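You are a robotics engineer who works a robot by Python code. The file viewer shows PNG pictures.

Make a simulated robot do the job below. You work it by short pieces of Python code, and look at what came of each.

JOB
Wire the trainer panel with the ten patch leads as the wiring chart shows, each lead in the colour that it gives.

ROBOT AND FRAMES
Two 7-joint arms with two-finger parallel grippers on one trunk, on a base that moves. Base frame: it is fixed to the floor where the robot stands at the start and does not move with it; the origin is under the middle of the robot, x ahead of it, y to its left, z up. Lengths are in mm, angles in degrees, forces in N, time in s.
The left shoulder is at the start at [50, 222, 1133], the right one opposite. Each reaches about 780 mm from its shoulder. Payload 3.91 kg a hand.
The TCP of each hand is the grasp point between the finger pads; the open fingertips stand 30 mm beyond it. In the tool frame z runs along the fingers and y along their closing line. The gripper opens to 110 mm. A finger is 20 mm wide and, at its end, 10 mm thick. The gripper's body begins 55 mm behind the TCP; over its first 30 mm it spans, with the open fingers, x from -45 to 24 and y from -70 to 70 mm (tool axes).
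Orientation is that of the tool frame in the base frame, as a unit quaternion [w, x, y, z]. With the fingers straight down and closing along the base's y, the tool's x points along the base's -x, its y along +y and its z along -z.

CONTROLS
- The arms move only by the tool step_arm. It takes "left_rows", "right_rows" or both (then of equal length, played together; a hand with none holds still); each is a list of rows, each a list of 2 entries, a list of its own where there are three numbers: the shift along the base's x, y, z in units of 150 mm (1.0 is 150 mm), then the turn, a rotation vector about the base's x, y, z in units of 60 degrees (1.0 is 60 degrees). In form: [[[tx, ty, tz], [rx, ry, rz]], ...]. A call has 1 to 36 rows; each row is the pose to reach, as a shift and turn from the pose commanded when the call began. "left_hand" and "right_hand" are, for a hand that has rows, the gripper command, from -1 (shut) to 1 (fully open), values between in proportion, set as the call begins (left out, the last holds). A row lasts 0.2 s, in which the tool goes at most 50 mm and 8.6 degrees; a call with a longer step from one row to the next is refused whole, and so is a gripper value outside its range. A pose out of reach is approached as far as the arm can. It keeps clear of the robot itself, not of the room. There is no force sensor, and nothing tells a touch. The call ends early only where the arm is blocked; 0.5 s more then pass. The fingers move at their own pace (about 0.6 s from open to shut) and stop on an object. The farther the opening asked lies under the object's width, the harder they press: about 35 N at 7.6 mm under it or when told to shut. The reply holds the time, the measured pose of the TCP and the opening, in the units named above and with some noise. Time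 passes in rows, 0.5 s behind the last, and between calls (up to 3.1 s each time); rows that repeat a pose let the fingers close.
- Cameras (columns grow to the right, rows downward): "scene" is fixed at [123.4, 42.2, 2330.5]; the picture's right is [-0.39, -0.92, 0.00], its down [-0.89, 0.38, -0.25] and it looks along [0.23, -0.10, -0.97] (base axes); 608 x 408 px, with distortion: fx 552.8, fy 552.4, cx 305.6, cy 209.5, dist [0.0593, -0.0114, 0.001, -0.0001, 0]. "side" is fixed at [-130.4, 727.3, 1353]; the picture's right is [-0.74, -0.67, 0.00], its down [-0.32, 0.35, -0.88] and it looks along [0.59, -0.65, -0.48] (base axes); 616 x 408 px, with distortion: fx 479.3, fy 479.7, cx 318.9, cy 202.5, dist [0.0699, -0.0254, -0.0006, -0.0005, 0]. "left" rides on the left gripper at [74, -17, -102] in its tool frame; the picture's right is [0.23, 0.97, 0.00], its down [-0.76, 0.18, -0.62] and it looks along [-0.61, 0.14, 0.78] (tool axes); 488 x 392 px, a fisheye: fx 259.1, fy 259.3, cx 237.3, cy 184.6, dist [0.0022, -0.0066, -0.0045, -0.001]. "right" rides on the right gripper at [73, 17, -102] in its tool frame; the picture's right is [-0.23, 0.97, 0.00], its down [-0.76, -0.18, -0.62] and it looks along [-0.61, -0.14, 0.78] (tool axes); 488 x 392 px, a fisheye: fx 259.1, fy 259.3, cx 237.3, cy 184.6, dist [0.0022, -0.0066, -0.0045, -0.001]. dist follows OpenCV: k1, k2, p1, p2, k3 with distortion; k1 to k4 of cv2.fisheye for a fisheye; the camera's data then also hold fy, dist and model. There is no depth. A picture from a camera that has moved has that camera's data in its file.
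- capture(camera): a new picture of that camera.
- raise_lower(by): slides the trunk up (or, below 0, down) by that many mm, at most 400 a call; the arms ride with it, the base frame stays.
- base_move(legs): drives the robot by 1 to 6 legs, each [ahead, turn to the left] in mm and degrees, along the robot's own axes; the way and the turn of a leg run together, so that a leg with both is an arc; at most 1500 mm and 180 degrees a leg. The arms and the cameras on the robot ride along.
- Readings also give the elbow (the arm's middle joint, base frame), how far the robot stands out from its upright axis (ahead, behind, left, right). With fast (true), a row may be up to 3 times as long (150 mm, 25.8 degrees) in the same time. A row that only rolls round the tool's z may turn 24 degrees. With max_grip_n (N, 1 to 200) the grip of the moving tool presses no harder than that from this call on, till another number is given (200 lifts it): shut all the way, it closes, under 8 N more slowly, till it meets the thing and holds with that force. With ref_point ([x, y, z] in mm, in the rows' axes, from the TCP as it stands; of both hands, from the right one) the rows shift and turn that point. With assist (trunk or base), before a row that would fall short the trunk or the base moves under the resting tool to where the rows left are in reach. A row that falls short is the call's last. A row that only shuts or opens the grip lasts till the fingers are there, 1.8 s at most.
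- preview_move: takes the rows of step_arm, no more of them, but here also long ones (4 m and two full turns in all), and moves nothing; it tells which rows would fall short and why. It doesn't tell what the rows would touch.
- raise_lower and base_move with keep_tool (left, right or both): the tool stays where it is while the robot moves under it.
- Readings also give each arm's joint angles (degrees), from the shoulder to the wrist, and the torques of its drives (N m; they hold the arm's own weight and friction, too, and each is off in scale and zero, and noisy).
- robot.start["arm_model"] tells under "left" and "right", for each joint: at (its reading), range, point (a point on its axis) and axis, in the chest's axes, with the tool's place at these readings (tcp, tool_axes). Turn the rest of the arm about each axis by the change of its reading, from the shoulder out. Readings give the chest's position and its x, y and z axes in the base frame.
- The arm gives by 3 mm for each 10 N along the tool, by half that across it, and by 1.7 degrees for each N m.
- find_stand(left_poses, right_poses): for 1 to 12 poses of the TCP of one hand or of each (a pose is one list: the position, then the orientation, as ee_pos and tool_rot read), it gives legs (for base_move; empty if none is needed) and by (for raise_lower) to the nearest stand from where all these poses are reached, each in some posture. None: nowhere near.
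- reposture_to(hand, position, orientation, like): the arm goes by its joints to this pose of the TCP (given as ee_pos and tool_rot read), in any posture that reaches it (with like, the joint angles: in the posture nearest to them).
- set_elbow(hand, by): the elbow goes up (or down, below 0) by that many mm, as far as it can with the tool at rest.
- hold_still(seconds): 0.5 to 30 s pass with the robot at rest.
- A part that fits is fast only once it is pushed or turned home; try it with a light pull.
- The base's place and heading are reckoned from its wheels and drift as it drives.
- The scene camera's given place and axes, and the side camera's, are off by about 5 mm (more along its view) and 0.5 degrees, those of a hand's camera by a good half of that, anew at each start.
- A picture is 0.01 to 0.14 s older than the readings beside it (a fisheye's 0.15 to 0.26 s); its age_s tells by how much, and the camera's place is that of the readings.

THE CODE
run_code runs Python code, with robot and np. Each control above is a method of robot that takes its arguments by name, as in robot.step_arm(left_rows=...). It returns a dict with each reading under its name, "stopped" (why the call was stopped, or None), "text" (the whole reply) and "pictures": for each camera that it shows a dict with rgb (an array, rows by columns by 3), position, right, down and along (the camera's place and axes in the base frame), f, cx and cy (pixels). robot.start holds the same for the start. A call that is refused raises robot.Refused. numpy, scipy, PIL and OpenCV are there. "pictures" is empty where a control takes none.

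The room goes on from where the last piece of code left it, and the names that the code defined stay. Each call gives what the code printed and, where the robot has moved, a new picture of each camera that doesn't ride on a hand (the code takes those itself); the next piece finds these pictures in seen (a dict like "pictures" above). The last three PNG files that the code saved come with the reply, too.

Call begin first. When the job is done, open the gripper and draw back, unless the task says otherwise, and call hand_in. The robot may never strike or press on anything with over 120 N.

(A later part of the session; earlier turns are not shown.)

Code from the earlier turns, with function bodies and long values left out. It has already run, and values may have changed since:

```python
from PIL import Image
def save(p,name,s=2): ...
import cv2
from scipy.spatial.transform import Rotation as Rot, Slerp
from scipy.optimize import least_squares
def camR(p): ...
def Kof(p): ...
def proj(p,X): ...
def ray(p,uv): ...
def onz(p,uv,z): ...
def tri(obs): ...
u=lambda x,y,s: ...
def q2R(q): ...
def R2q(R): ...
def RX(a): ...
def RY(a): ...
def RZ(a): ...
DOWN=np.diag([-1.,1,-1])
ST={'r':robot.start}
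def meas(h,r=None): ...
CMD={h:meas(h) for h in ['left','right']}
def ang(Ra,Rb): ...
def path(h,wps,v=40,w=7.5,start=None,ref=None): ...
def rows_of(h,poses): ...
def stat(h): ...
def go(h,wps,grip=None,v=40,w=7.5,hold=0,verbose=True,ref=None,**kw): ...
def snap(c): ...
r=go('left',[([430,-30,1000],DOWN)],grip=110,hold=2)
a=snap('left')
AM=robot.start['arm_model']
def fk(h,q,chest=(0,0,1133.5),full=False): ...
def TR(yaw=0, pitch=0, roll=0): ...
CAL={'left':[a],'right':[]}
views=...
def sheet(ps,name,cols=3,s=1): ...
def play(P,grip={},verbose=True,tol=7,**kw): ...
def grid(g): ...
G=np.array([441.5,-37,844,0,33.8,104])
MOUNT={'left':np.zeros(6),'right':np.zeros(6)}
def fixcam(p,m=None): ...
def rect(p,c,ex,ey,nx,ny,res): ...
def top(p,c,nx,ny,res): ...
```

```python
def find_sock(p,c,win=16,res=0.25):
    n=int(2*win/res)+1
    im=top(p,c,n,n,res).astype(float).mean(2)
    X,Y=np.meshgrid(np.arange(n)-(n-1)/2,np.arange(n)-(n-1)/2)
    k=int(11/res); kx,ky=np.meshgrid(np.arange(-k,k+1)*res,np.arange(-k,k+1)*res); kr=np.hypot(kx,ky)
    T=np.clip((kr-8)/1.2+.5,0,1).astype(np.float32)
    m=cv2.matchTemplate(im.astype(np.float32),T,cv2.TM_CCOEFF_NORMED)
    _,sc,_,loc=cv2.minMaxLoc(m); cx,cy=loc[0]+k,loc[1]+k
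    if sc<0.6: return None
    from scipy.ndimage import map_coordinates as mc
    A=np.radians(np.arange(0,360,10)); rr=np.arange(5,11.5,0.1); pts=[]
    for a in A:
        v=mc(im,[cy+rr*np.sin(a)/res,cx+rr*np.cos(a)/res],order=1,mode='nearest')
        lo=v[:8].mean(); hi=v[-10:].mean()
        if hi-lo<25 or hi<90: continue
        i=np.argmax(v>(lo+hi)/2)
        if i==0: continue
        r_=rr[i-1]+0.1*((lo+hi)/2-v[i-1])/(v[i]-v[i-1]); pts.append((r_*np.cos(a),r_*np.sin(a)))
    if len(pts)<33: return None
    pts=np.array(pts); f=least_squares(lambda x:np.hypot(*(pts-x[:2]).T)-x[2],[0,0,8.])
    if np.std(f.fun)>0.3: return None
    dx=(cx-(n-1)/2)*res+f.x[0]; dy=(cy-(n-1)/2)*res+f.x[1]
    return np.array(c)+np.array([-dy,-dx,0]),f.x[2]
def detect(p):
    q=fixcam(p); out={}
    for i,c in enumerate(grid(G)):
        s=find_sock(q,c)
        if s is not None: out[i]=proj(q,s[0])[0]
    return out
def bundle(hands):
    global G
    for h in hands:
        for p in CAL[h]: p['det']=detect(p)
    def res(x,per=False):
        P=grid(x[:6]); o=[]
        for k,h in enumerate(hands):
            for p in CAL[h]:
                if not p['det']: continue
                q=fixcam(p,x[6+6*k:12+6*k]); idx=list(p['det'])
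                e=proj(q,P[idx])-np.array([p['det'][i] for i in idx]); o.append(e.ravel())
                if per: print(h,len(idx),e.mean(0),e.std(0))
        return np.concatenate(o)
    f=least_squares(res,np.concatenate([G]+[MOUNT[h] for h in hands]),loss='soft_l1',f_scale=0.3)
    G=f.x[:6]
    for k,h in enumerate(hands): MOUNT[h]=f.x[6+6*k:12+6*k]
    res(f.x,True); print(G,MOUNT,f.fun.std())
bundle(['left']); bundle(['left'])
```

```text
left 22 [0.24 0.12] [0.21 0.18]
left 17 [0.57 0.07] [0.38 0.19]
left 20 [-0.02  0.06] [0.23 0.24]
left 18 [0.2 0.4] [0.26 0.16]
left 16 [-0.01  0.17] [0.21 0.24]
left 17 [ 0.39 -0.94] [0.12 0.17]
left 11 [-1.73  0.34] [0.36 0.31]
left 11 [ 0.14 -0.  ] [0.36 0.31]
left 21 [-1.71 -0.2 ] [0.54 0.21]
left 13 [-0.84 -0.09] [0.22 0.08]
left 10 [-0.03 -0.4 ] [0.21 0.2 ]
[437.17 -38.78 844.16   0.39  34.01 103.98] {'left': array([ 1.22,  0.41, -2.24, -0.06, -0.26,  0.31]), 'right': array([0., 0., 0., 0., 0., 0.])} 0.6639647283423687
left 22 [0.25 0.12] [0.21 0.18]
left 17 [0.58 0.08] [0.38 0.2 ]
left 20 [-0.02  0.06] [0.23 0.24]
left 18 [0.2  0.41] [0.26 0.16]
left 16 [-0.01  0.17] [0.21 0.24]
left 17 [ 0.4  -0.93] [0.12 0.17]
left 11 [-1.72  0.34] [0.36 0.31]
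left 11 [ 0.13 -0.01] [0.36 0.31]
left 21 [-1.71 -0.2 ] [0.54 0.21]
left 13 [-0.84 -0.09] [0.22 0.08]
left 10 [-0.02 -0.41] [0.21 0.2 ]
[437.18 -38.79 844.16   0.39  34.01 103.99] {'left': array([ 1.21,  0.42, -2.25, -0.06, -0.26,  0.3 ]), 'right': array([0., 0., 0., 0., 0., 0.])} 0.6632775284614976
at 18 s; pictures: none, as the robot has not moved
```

```python
def pnp(p,det=None):
    det=det or detect(p); idx=list(det); P=grid(G)[idx]; uv=np.array([det[i] for i in idx]); q=fixcam(p)
    def r(x):
        s=dict(q); s['position']=q['position']+x[:3]; return (proj(s,P)-uv).ravel()
    f=least_squares(r,np.zeros(3)); return f.x,f.fun.std(),len(idx)
go('left',[([440,40,940],TR(0,0))],hold=0)
for i in range(6):
    p=snap('left'); print(p['position'],p['along'].tolist(),pnp(p),p['age_s'])
    if i>1: r=robot.hold_still(seconds=0.5); print('   ',r['left_ee_pos'],r['left_tool_rot'],r['robot x, y, heading'],r['chest position'],r['time'])
```

```text
left p [440.6  38.7 939.8] err [ 0.6 -1.3 -0.2] aerr 0.41 w 109.9 q [  87   20  -87   93  -92   92 -107] elb [ 338  304 1122]
[ 366.3   20.9 1042.6] [0.6053, 0.1445, -0.7828] (array([ 1.75,  0.22, -0.79]), np.float64(3.6261768520064592), 16) 0.23
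[ 366.3   20.9 1042.6] [0.6053, 0.1445, -0.7828] (array([ 1.75,  0.22, -0.79]), np.float64(3.624787262354119), 16) 0.23
[ 366.3   20.9 1042.6] [0.6053, 0.1445, -0.7828] (array([ 1.75,  0.22, -0.79]), np.float64(3.626157417750895), 16) 0.23
    [440.5, 38.6, 939.9] [-0.001, -0.001, 1.0, 0.003] [1.8, -0.6, 0.1] [0.6, -0.1, 1133.1] 21.3
[ 366.2   20.6 1042.6] [0.6054, 0.1455, -0.7826] (array([ 0.17, -0.4 , -0.43]), np.float64(0.11152355182087176), 19) 0.24
    [440.5, 38.7, 939.9] [-0.001, -0.001, 1.0, 0.003] [1.8, -0.6, 0.1] [0.6, -0.1, 1133.1] 21.8
[ 366.3   20.7 1042.6] [0.6052, 0.146, -0.7826] (array([ 0.15, -0.49, -0.43]), np.float64(0.15267968560723832), 19) 0.218
    [440.6, 38.7, 939.8] [-0.001, -0.001, 1.0, 0.003] [1.8, -0.6, 0.1] [0.6, -0.1, 1133.1] 22.3
[ 366.3   20.7 1042.6] [0.6051, 0.1461, -0.7826] (array([ 0.18, -0.47, -0.44]), np.float64(0.1569383631885492), 19) 0.229
    [440.6, 38.7, 939.8] [-0.001, -0.001, 1.0, 0.003] [1.8, -0.6, 0.1] [0.6, -0.1, 1133.1] 22.9
at 23 s; pictures: scene, side
```

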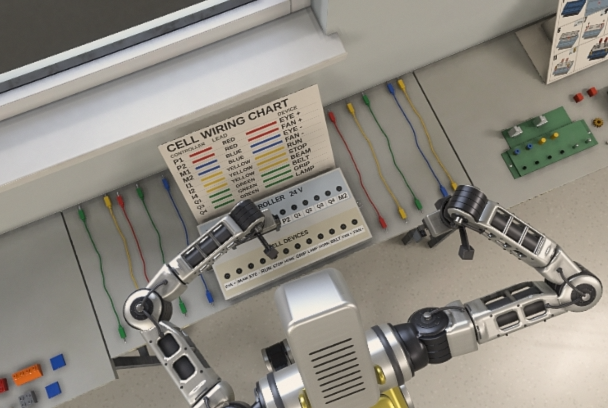

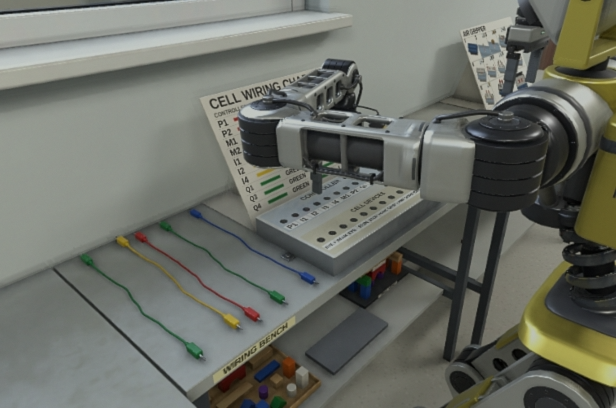

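```python
def snap(c,wait=0.5):
    if wait: ST['r']=robot.hold_still(seconds=wait)
    r=robot.capture(camera=c); p=r['pictures'][c]
    if c in ('left','right'):
        p['tcp']=meas(c); p['cmd']=CMD[c]; p['hand']=c; p['q']=np.array(ST['r'][c+'_joint angles']); p['chest']=np.array(ST['r']['chest position'])
    return p
old=CAL['left']; CAL['left']=[]
views=[([440,60,930],TR(0,0)),([440,-100,930],TR(0,0)),([470,0,910],TR(0,-15)),([440,0,920],TR(0,25)),([440,20,930],TR(-35,10)),([430,40,920],TR(0,40)),([440,80,930],TR(40,0)),([440,40,930],TR(90,0)),([430,40,930],TR(140,0)),([430,40,930],TR(180,0)),([430,40,920],TR(0,25,180))]
for p,R in views:
    go('left',[(p,R)],hold=1); CAL['left'].append(snap('left'))
bundle(['left'])
for p in CAL['left']:
    P,R=p['tcp']; P2,R2=p['cmd']; P3,R3=fk('left',p['q'],p['chest']); print(R.T@(p['position']-P), R2.T@(p['position']-P2),R3.T@(p['position']-P3),pnp(p)[0])
sheet(CAL['left'],'a.png',4)
```

```text
left p [440.2  58.4 929.3] err [ 0.2 -1.6 -0.7] aerr 0.38 w 109.9 q [  86   24  -88   95  -93   92 -108] elb [ 330  323 1116]
left p [ 440.5 -103.9  931.3] err [ 0.5 -3.9  1.3] aerr 0.11 w 109.9 q [  87   -7  -88   68  -94   91 -106] elb [ 344  168 1118]
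left p [470.4  -2.7 911.5] err [ 0.4 -2.7  1.5] aerr 0.45 w 109.9 q [  83    5  -86   62  -85   98 -122] elb [ 347  230 1100]
left p [440.4  -1.1 920.8] err [ 0.4 -1.1  0.8] aerr 0.42 w 109.9 q [  88   16  -96  106 -119   85  -87] elb [ 340  287 1118]
left p [440.7  19.2 931.3] err [ 0.7 -0.8  1.3] aerr 0.17 w 109.9 q [  89   22  -92  100  -98   80 -137] elb [ 332  318 1129]
left p [430.2  38.6 920.3] err [ 0.2 -1.4  0.3] aerr 0.36 w 109.9 q [  86   24 -100  121 -139   89  -78] elb [ 330  320 1108]
left p [440.   79.1 931.1] err [ 0.  -0.9  1.1] aerr 0.39 w 109.9 q [ 82  28 -82  98 -97  95 -71] elb [ 321  342 1095]
left p [440.8  41.3 928.8] err [ 0.8  1.3 -1.2] aerr 0.60 w 109.9 q [ 80  20 -80  93 -98  97 -18] elb [ 332  306 1089]
left p [430.7  39.5 929.8] err [ 0.7 -0.5 -0.2] aerr 0.47 w 109.9 q [  78   20  -78   96 -100   98   34] elb [ 329  308 1080]
left p [430.7  39.4 929.7] err [ 0.7 -0.6 -0.3] aerr 0.54 w 109.9 q [  77   20  -76   96 -102  100   74] elb [ 330  306 1074]
left p [429.6  39.6 920.8] err [-0.4 -0.4  0.8] aerr 0.52 w 109.9 q [  77   24  -84  114 -126   93   87] elb [ 322  326 1073]
left 17 [ 0.74 -1.79] [0.32 0.21]
left 19 [ 0.07 -0.02] [0.15 0.09]
left 17 [-0.08  0.09] [0.06 0.1 ]
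left 16 [ 0.18 -0.23] [0.3  0.11]
left 16 [-0.18  0.87] [0.18 0.09]
left 14 [-0.38  0.31] [0.28 0.11]
left 11 [-0.47  1.12] [0.43 0.2 ]
left 13 [ 0.84 -0.21] [0.17 0.29]
left 14 [ 0.13 -0.67] [0.23 0.11]
left 17 [-0.2 -0.1] [0.41 0.32]
left 20 [-0.19  0.13] [0.15 0.19]
[436.77 -38.96 845.1    0.07  33.83 103.42] {'left': array([ 1.11,  0.5 , -1.71, -0.09, -0.09,  0.08]), 'right': array([0., 0., 0., 0., 0., 0.])} 0.6195798604646438
[  72.94  -18.53 -103.27] [  72.3  -20.6 -102.6] [  73.28  -18.29 -102.42] [-1.64  0.4  -0.18]
[  74.41  -17.3  -103.15] [  73.6  -21.1 -104.6] [  73.48  -17.28 -103.88] [ 0.06  0.13 -0.25]
[  73.63  -17.24 -102.22] [  73.24  -19.6  -104.09] [  74.06  -17.94 -104.05] [ 0.09 -0.03  0.04]
[  74.39  -17.56 -103.05] [  73.35  -18.7  -103.94] [  72.88  -18.29 -104.78] [ 0.2   0.22 -0.52]
[  75.09  -18.2  -100.47] [  73.39  -18.31 -101.89] [  73.99  -17.38 -103.23] [ 0.47 -0.37  0.54]
[  74.59  -16.48 -102.03] [  73.84  -18.5  -102.42] [  72.82  -17.28 -102.72] [-0.21 -0.34  0.51]
[  74.27  -17.22 -100.48] [  74.48  -17.66 -101.8 ] [  74.52  -17.95 -102.36] [0.53 0.2  1.38]
[  73.99  -16.9  -102.89] [  72.8  -18.7 -102. ] [  72.84  -17.87 -103.27] [-0.57 -0.61  0.58]
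[  72.99  -16.6  -103.02] [  73.55  -17.2  -103.  ] [  73.48  -17.05 -104.49] [ 0.22 -0.23 -0.75]
[  72.41  -16.9  -101.25] [  72.6  -16.5 -101.2] [  73.51  -17.29 -103.07] [0.28 0.44 0.77]
[  73.41  -16.51 -101.61] [  73.3   -16.7  -102.53] [  74.34  -17.57 -103.28] [-0.18  0.17 -0.01]
at 45 s; pictures: scene, side, a.png
```

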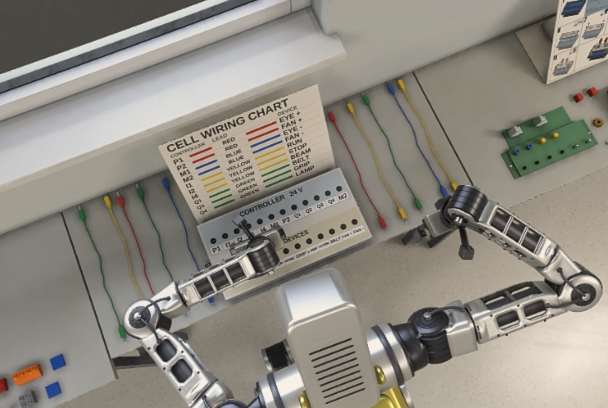

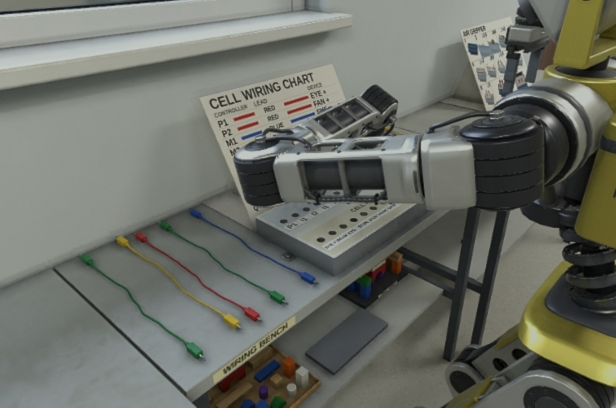

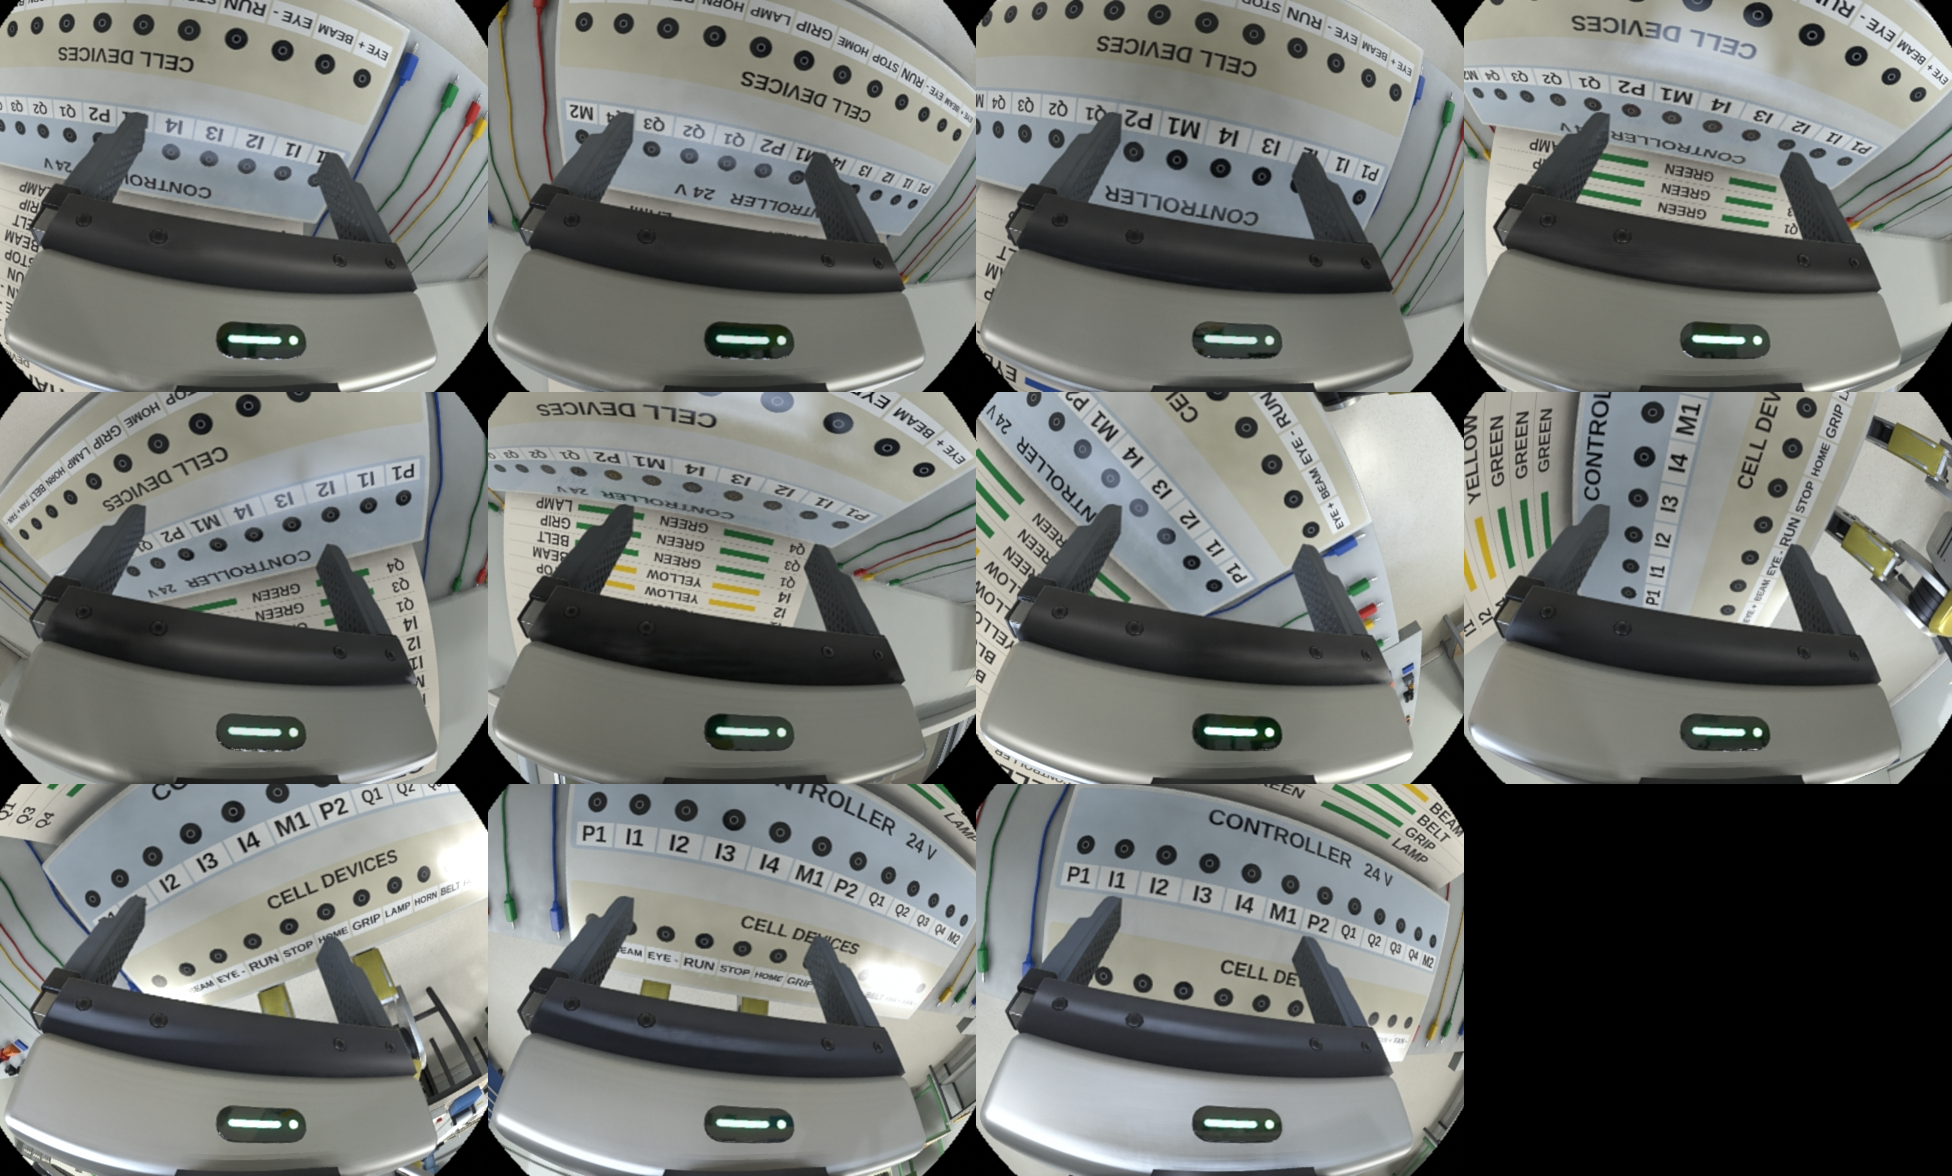

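```python
go('left',[([400,200,960],TR(0,0,180))])
PV=[]
for p,R in [([370,300,880],TR(0,-10,180)),([365,330,870],TR(0,-45,180)),([365,330,870],TR(-90,0,180)),([390,330,870],TR(0,0,0))]:
    if len(PV)==3: go('left',[([390,330,900],TR(0,0,30))])
    go('left',[(p,R)],hold=1); PV.append(snap('left'))
sheet(PV,'a.png',2,2)
```

```text
left p [400.9 200.2 959. ] err [ 0.9  0.2 -1. ] aerr 0.53 w 109.9 q [ 78  51 -73 115 -93 100  62] elb [ 246  442 1098]
left p [369.4 302.2 880. ] err [-0.6  2.2  0. ] aerr 0.29 w 109.9 q [ 68  66 -76 110 -94  94  44] elb [ 184  483 1087]
left p [366.6 330.  870.1] err [1.6 0.  0.1] aerr 0.40 w 109.9 q [ 75  51 -92  78 -75 115  30] elb [ 245  440 1081]
left p [365.1 328.7 869.5] err [ 0.1 -1.3 -0.5] aerr 0.26 w 109.9 q [ 81  75 -94 117 -98  79 -48] elb [ 145  504 1116]
left p [391.8 328.4 899.2] err [ 1.8 -1.6 -0.8] aerr 0.48 w 109.9 q [  83   72  -91  112  -95   84 -169] elb [ 161  498 1122]
left p [391.6 328.6 869.9] err [ 1.6 -1.4 -0.1] aerr 0.51 w 109.9 q [  80   71  -94  111  -97   80 -139] elb [ 166  494 1116]
at 60 s; pictures: scene, side, a.png
```

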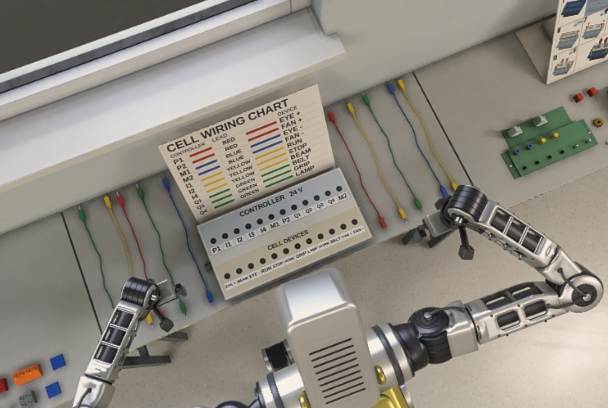

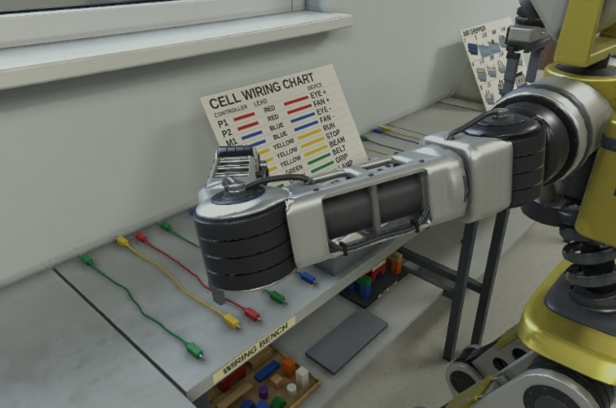

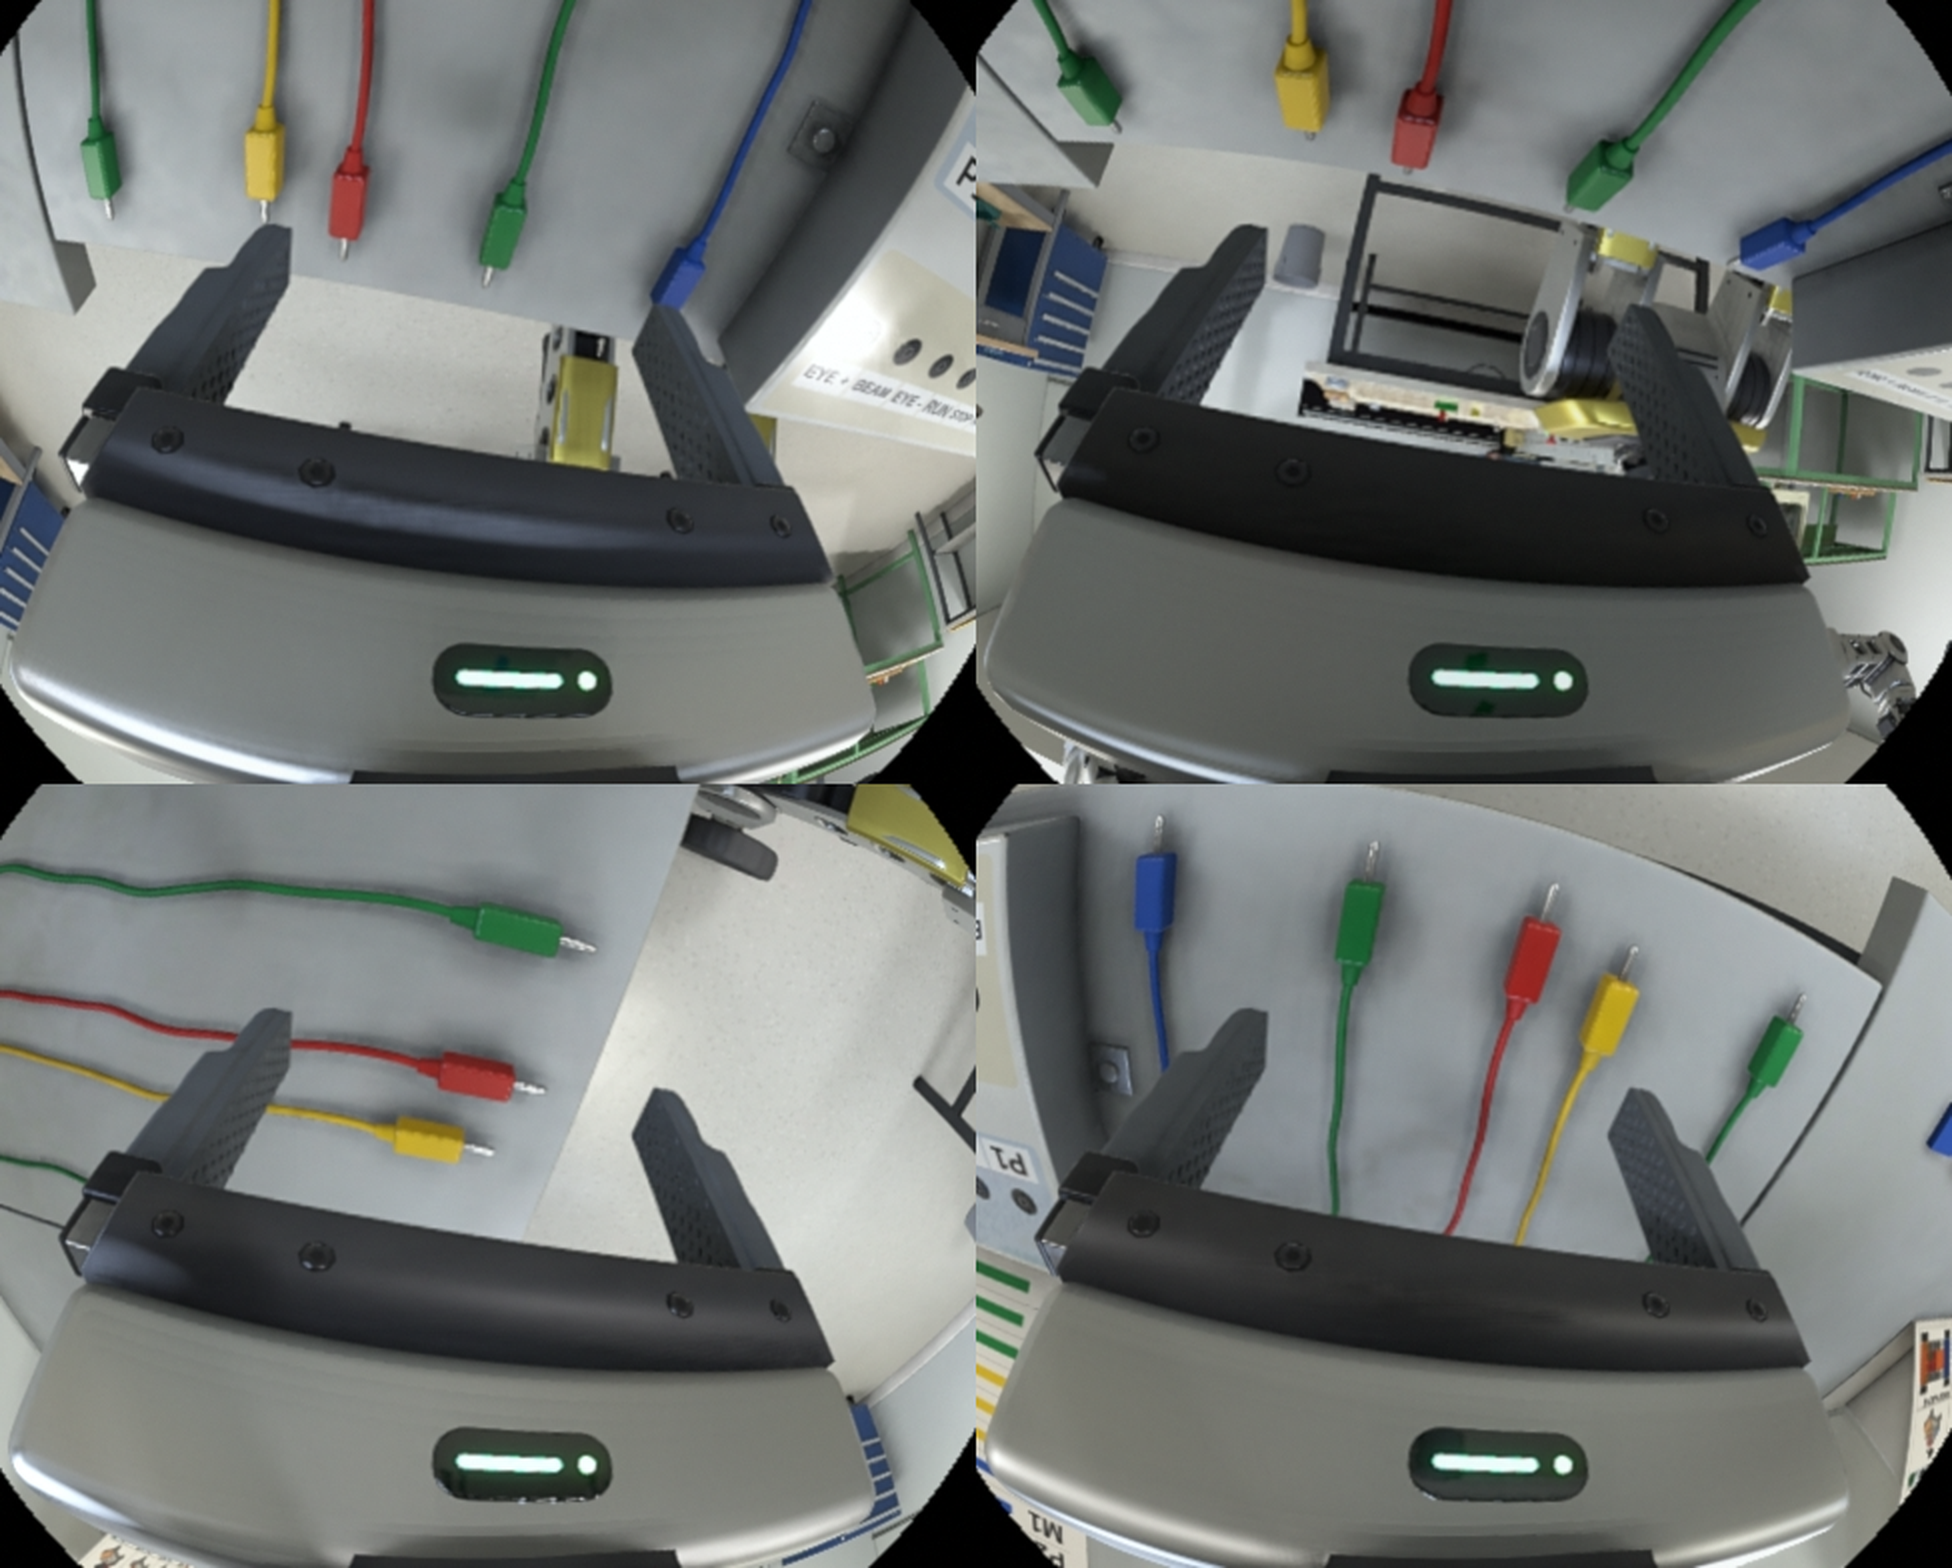

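```python
F=[fixcam(p) for p in PV]
print('green tip',tri([(F[0],u(486,284,2)),(F[2],u(597,948-784,2)),(F[3],u(1375-976,841-784,2))]))
print('red tip',tri([(F[0],u(343,258,2)),(F[2],u(546,1090-784,2)),(F[3],u(1556-976,884-784,2))]))
print('yel tip',tri([(F[0],u(265,222,2)),(F[2],u(495,1153-784,2)),(F[3],u(1635-976,947-784,2))]))
ims=[top(f,[365,300,808],450,450,0.16) for f in F]+[top(f,[365,372,808],450,450,0.16) for f in F]
for im in ims:
    for k in range(-3,4):
        c=int(224.5+k*62.5); im[c,::4]=255; im[::4,c]=255
sheet(ims,'a.png',4)
```

```text
green tip (array([330.92, 290.24, 803.74]), [2.5, 2.6, 2.8])
red tip (array([330.95, 348.82, 804.73]), [2.2, 1.8, 2.8])
yel tip (array([342.87, 381.51, 806.21]), [2.5, 2.0, 2.3])
at 60 s; pictures: a.png
```

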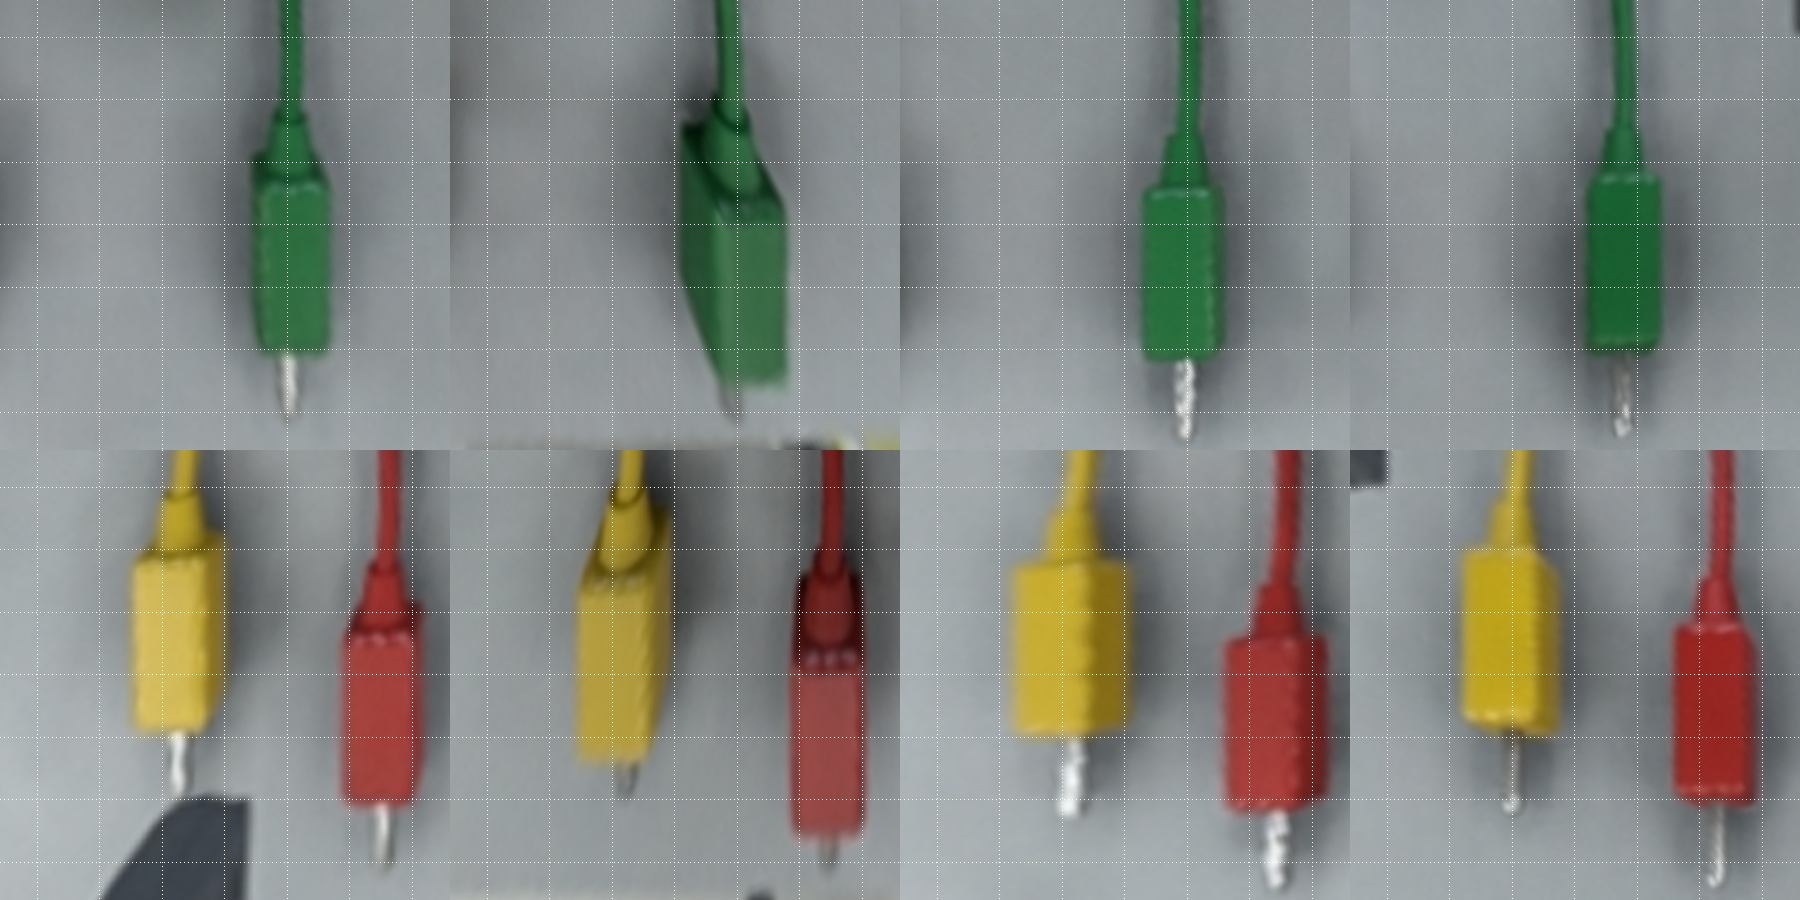

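```python
go('left',[([380,330,1000],TR(0,0,0))])
go('right',[([400,-200,1000],TR(0,0,0))])
CAL['right']=[]
views=[([440,-130,930],TR(0,0)),([440,20,930],TR(0,0)),([470,-70,910],TR(0,-15)),([440,-70,920],TR(0,25)),([440,-90,930],TR(35,10)),([430,-110,920],TR(0,40)),([440,-150,930],TR(-40,0)),([440,-110,930],TR(-90,0)),([430,-110,930],TR(-140,0)),([430,-110,930],TR(-180,0)),([430,-110,920],TR(0,25,180))]
for p,R in views:
    go('right',[(p,R)],hold=1); CAL['right'].append(snap('right'))
bundle(['left','right']);
sheet(CAL['right'],'a.png',4)
```

```text
left p [377.4 328.2 999.1] err [-2.6 -1.8 -0.9] aerr 0.26 w 109.9 q [  93   74  -82  115  -85   99 -138] elb [ 154  501 1143]
right p [ 401.3 -202.8  999.4] err [ 1.3 -2.8 -0.6] aerr 0.11 w 109.8 q [ -44  139   44  113  -63   68 -127] elb [ 223 -406 1289]
NOTE ['right hand out of reach, approached as far as the arm can: row 3 (row 3: joint 1, 2 at its end (1 is at the shoulder); short by 12.0 mm and 0.0 degrees)']
STOPPED None ['right']
right p [ 435.1 -142.4  937.5] err [ -4.9 -12.4   7.5] aerr 0.16 w 109.8 q [ -66  147   58  103  -74   69 -118] elb [ 292 -372 1226]
Traceback (most recent call last):
  File "code11", line 7, in <module>
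    go('right',[(p,R)],hold=1); CAL['right'].append(snap('right'))
    ~~^^^^^^^^^^^^^^^^^^^^^^^^
  File "code3", line 54, in go
    return play({h:P},{} if grip is None else {h:grip},verbose,**kw)
  File "code5", line 22, in play
    raise RuntimeError('stopped')
RuntimeError: stopped
at 65 s; pictures: scene, side
```

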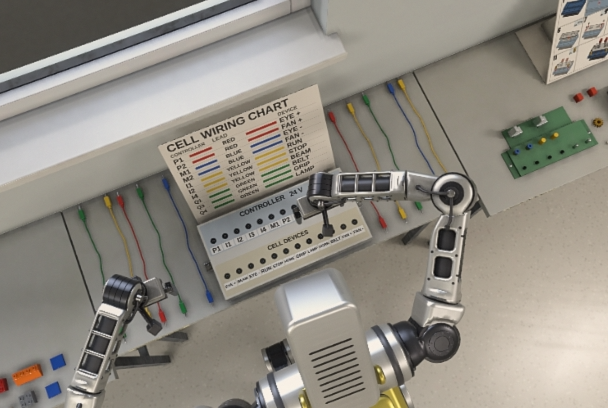

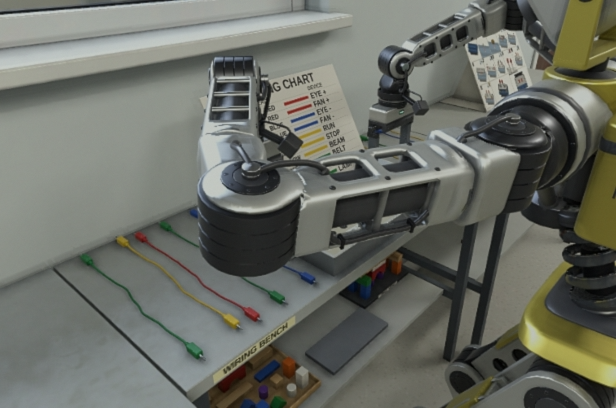

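```python
def ik(h,P,R,q0,chest=(0,0,1133.5),qref=None,wq=0.02):
    lo,hi=np.array(AM[h]['range']).T; qref=np.array(q0 if qref is None else qref,float)
    def r(q):
        p,Rt=fk(h,q,chest)
        return np.r_[(p-P),Rot.from_matrix(Rt@R.T).as_rotvec(degrees=True)*3,wq*(q-qref)]
    f=least_squares(r,np.clip(q0,lo+1,hi-1),bounds=(lo,hi),max_nfev=60)
    return f.x,np.linalg.norm(f.fun[:6])
for s in (107,-107):
    q,e=ik('right',np.array([380,-300,1020.]),DOWN,[87,60,-87,110,-92,92,s]); print(q,e,fk('right',q,full=True)[2][3])
go('right',[([380,-300,1050],TR(0,0,0))])
```

```text
[ 139.24   55.69 -147.     93.15  -46.44   81.26  172.  ] 104.14317931575677 [ 178.13 -461.85 1256.48]
[  94.72   68.95  -80.24  115.21  -82.3   102.05 -132.77] 0.004844904958587208 [ 174.62 -492.86 1147.23]
right p [ 381.7 -296.6 1050.1] err [1.7 3.4 0.1] aerr 0.11 w 109.8 q [ -41  117   52  113  -68   89 -137] elb [ 157 -483 1242]
at 66 s; pictures: scene, side
```

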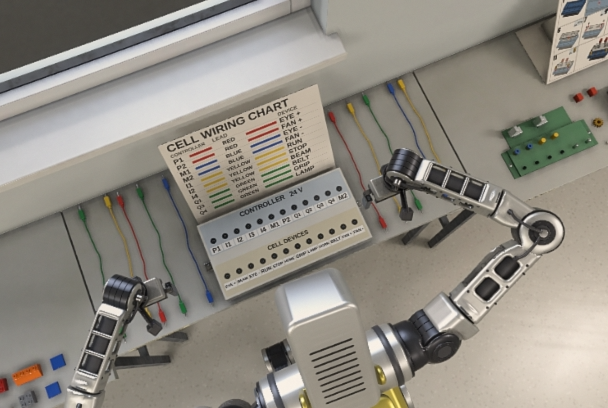

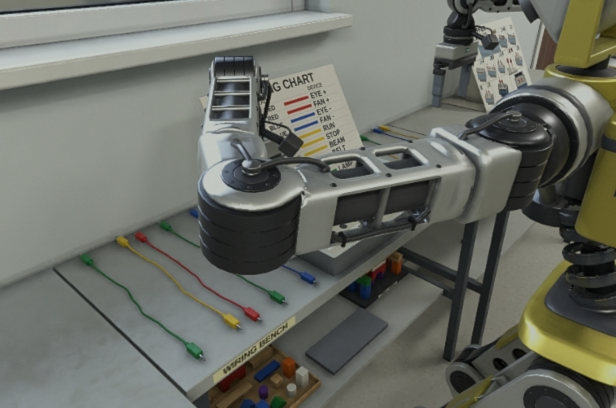

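```python
def repost(h,P,R,like):
    r=robot.reposture_to(hand=h,position=[float(x) for x in P],orientation=R2q(R),like=[float(x) for x in like]); ST['r']=r
    CMD[h]=(np.array(P,float),R); stat(h); print(r['stopped'])
    if np.linalg.norm(meas(h)[0]-CMD[h][0])>7: CMD[h]=meas(h); raise RuntimeError('repost off')
repost('right',[380,-300,1050],DOWN,[95,69,-80,115,-82,102,-133])
CAL['right']=[]
go('right',[([400,-200,1000],TR(0,0,0))])
for p,R in views:
    go('right',[(p,R)],hold=1); CAL['right'].append(snap('right'))
bundle(['left','right']);
sheet(CAL['right'],'a.png',4)
```

```text
right p [ 380.5 -300.5 1049.9] err [ 0.5 -0.5 -0.1] aerr 0.00 w 109.8 q [  86   67  -67  115  -83  108 -132] elb [ 180 -490 1151]
None
right p [ 397.8 -201.6  999. ] err [-2.2 -1.6 -1. ] aerr 0.16 w 109.8 q [  81   51  -72  114  -91  102 -118] elb [ 253 -441 1126]
right p [ 439.7 -132.   930. ] err [-0.3 -2.   0. ] aerr 0.16 w 109.8 q [  76   36  -78  101 -100   96 -116] elb [ 296 -379 1098]
right p [440.5  19.5 931.8] err [ 0.5 -0.5  1.8] aerr 0.16 w 109.8 q [  78    9  -81   85 -102   96 -106] elb [ 341 -250 1094]
right p [468.9 -70.4 909.6] err [-1.1 -0.4 -0.4] aerr 0.13 w 109.8 q [  76   17  -79   73  -92  101 -125] elb [ 331 -291 1084]
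right p [439.  -69.7 919.6] err [-1.   0.3 -0.4] aerr 0.13 w 109.8 q [  76   30  -87  115 -128   89  -96] elb [ 311 -354 1087]
right p [438.8 -88.4 929.9] err [-1.2  1.6 -0.1] aerr 0.45 w 109.8 q [  80   35  -85  107 -104   84 -144] elb [ 301 -374 1109]
right p [ 429.8 -109.   918.8] err [-0.2  1.  -1.2] aerr 0.51 w 109.8 q [  71   40  -90  128 -149   88  -91] elb [ 278 -395 1073]
right p [ 439.9 -149.5  931.1] err [-0.1  0.5  1.1] aerr 0.18 w 109.8 q [  71   38  -72  103 -103   99  -79] elb [ 285 -391 1079]
right p [ 439.3 -109.1  929.4] err [-0.7  0.9 -0.6] aerr 0.20 w 109.8 q [  71   31  -72  100 -105  100  -25] elb [ 301 -360 1074]
right p [ 428.9 -110.3  931.6] err [-1.1 -0.3  1.6] aerr 0.18 w 109.8 q [  71   32  -72  103 -104  101   27] elb [ 300 -364 1070]
right p [ 429.3 -110.6  931.2] err [-0.7 -0.6  1.2] aerr 0.26 w 109.8 q [  72   32  -73  103 -104  100   67] elb [ 300 -365 1074]
right p [ 430.8 -110.   918.3] err [ 0.8  0.  -1.7] aerr 0.35 w 109.8 q [  68   38  -79  120 -130   92   78] elb [ 280 -389 1063]
left 17 [ 0.9  -1.82] [0.44 0.35]
left 19 [-0.79  0.56] [0.2  0.14]
left 17 [-0.33  0.39] [0.13 0.12]
left 16 [ 0.14 -0.02] [0.47 0.25]
left 16 [0.03 1.12] [0.09 0.13]
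left 14 [-0.    0.33] [0.19 0.34]
left 11 [-0.3   1.15] [0.45 0.33]
left 13 [ 0.62 -0.41] [0.26 0.51]
left 14 [ 0.14 -1.11] [0.12 0.14]
left 17 [ 0.08 -0.58] [0.4  0.52]
left 20 [-0.12 -0.5 ] [0.21 0.17]
right 18 [0.12 0.89] [0.34 0.29]
right 20 [-0.84 -0.77] [0.21 0.17]
right 18 [ 0.2  -0.44] [0.34 0.31]
right 16 [ 0.63 -0.1 ] [0.72 0.18]
right 17 [-0.05  0.  ] [0.15 0.07]
right 15 [ 1.25 -0.28] [0.5  0.55]
right 11 [-1.27 -0.06] [0.19 0.19]
right 13 [-0.63 -0.21] [0.27 0.15]
right 15 [-0.06  0.68] [0.16 0.09]
right 18 [-0.05  0.03] [0.1  0.15]
right 19 [0.77 0.65] [0.3  0.28]
[437.41 -39.37 845.06   0.33  34.01 103.98] {'left': array([ 0.41,  1.67, -2.15, -0.32, -0.31,  0.27]), 'right': array([-2.72, -1.75, -1.  ,  0.47, -0.12, -0.03])} 0.7082805119261157
at 95 s; pictures: scene, side, a.png
```

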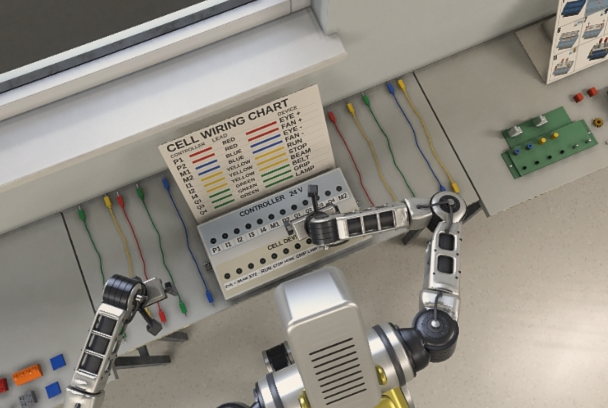

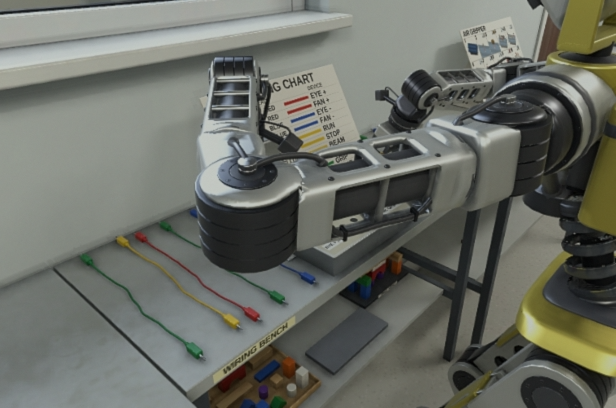

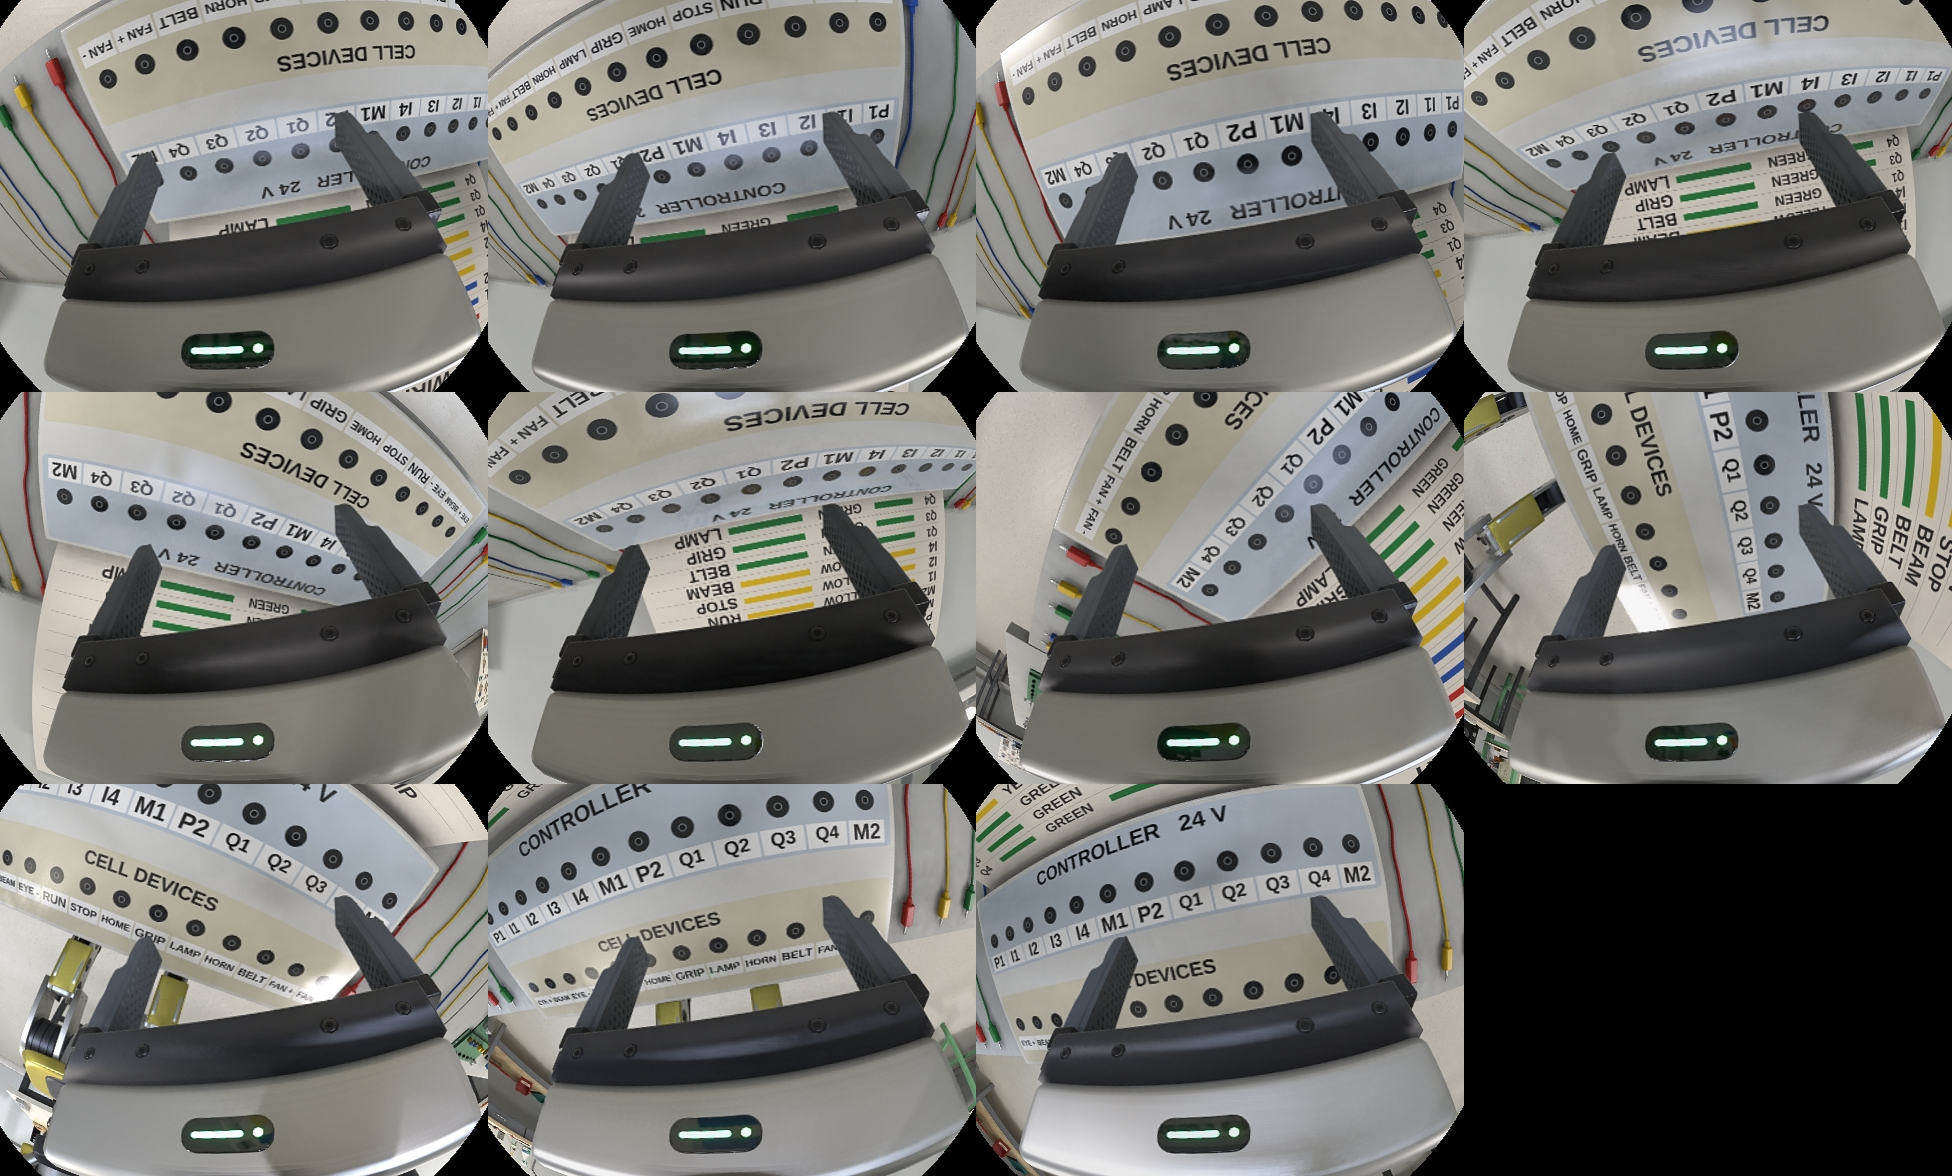

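```python
go('right',[([400,-150,1000],TR(0,0,180)),([380,-150,1020],TR(0,0,90)),([380,-150,1020],TR(0,0,0))])
go('left',[([380,120,1050],TR(0,0,0))],grip=12)
# right hand looking to +y horizontally
Rr=TR(90,50,0)
q,e=ik('right',np.array([380,-20,1080.]),Rr,ST['r']['right_joint angles']); print(q,e)
Rr=TR(90,110,180)
q,e=ik('right',np.array([380,-20,1080.]),Rr,ST['r']['right_joint angles']); print(q,e)
Rr=RX(90)@TR(0,0,0)
q,e=ik('right',np.array([380,-20,1080.]),Rr,ST['r']['right_joint angles']); print(q,e,Rr)
go('right',[([400,-60,1080],Rr)])
a=snap('right'); b=snap('left'); sheet([a,b],'a.png',2,2)
```

```text
right p [ 380.4 -150.7 1019.8] err [ 0.4 -0.7 -0.2] aerr 0.16 w 109.8 q [  89   44  -78  116  -85  101 -107] elb [ 279 -417 1153]
left p [ 378.   118.5 1049.5] err [-2.  -1.5 -0.5] aerr 0.47 w 12.0 q [  96   38  -80  113  -80  101 -103] elb [ 295  391 1188]
[  81.15   42.46  -63.56  126.53  -90.     62.68 -172.  ] 46.91843994021432
[ 30.77  38.39 -39.94 114.28 -30.04  38.63 -84.61] 0.016357042643886245
[  35.33   37.55  -32.64  118.34  -63.47   48.27 -137.95] 0.01898114706841299 [[-1.  0.  0.]
 [ 0.  0.  1.]
 [ 0.  1. -0.]]
right p [ 400.   -59.6 1079.1] err [ 0.   0.4 -0.9] aerr 0.28 w 109.8 q [  43   51  -45  112  -39   45 -160] elb [ 199 -442 1014]
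at 108 s; pictures: scene, side, a.png
```

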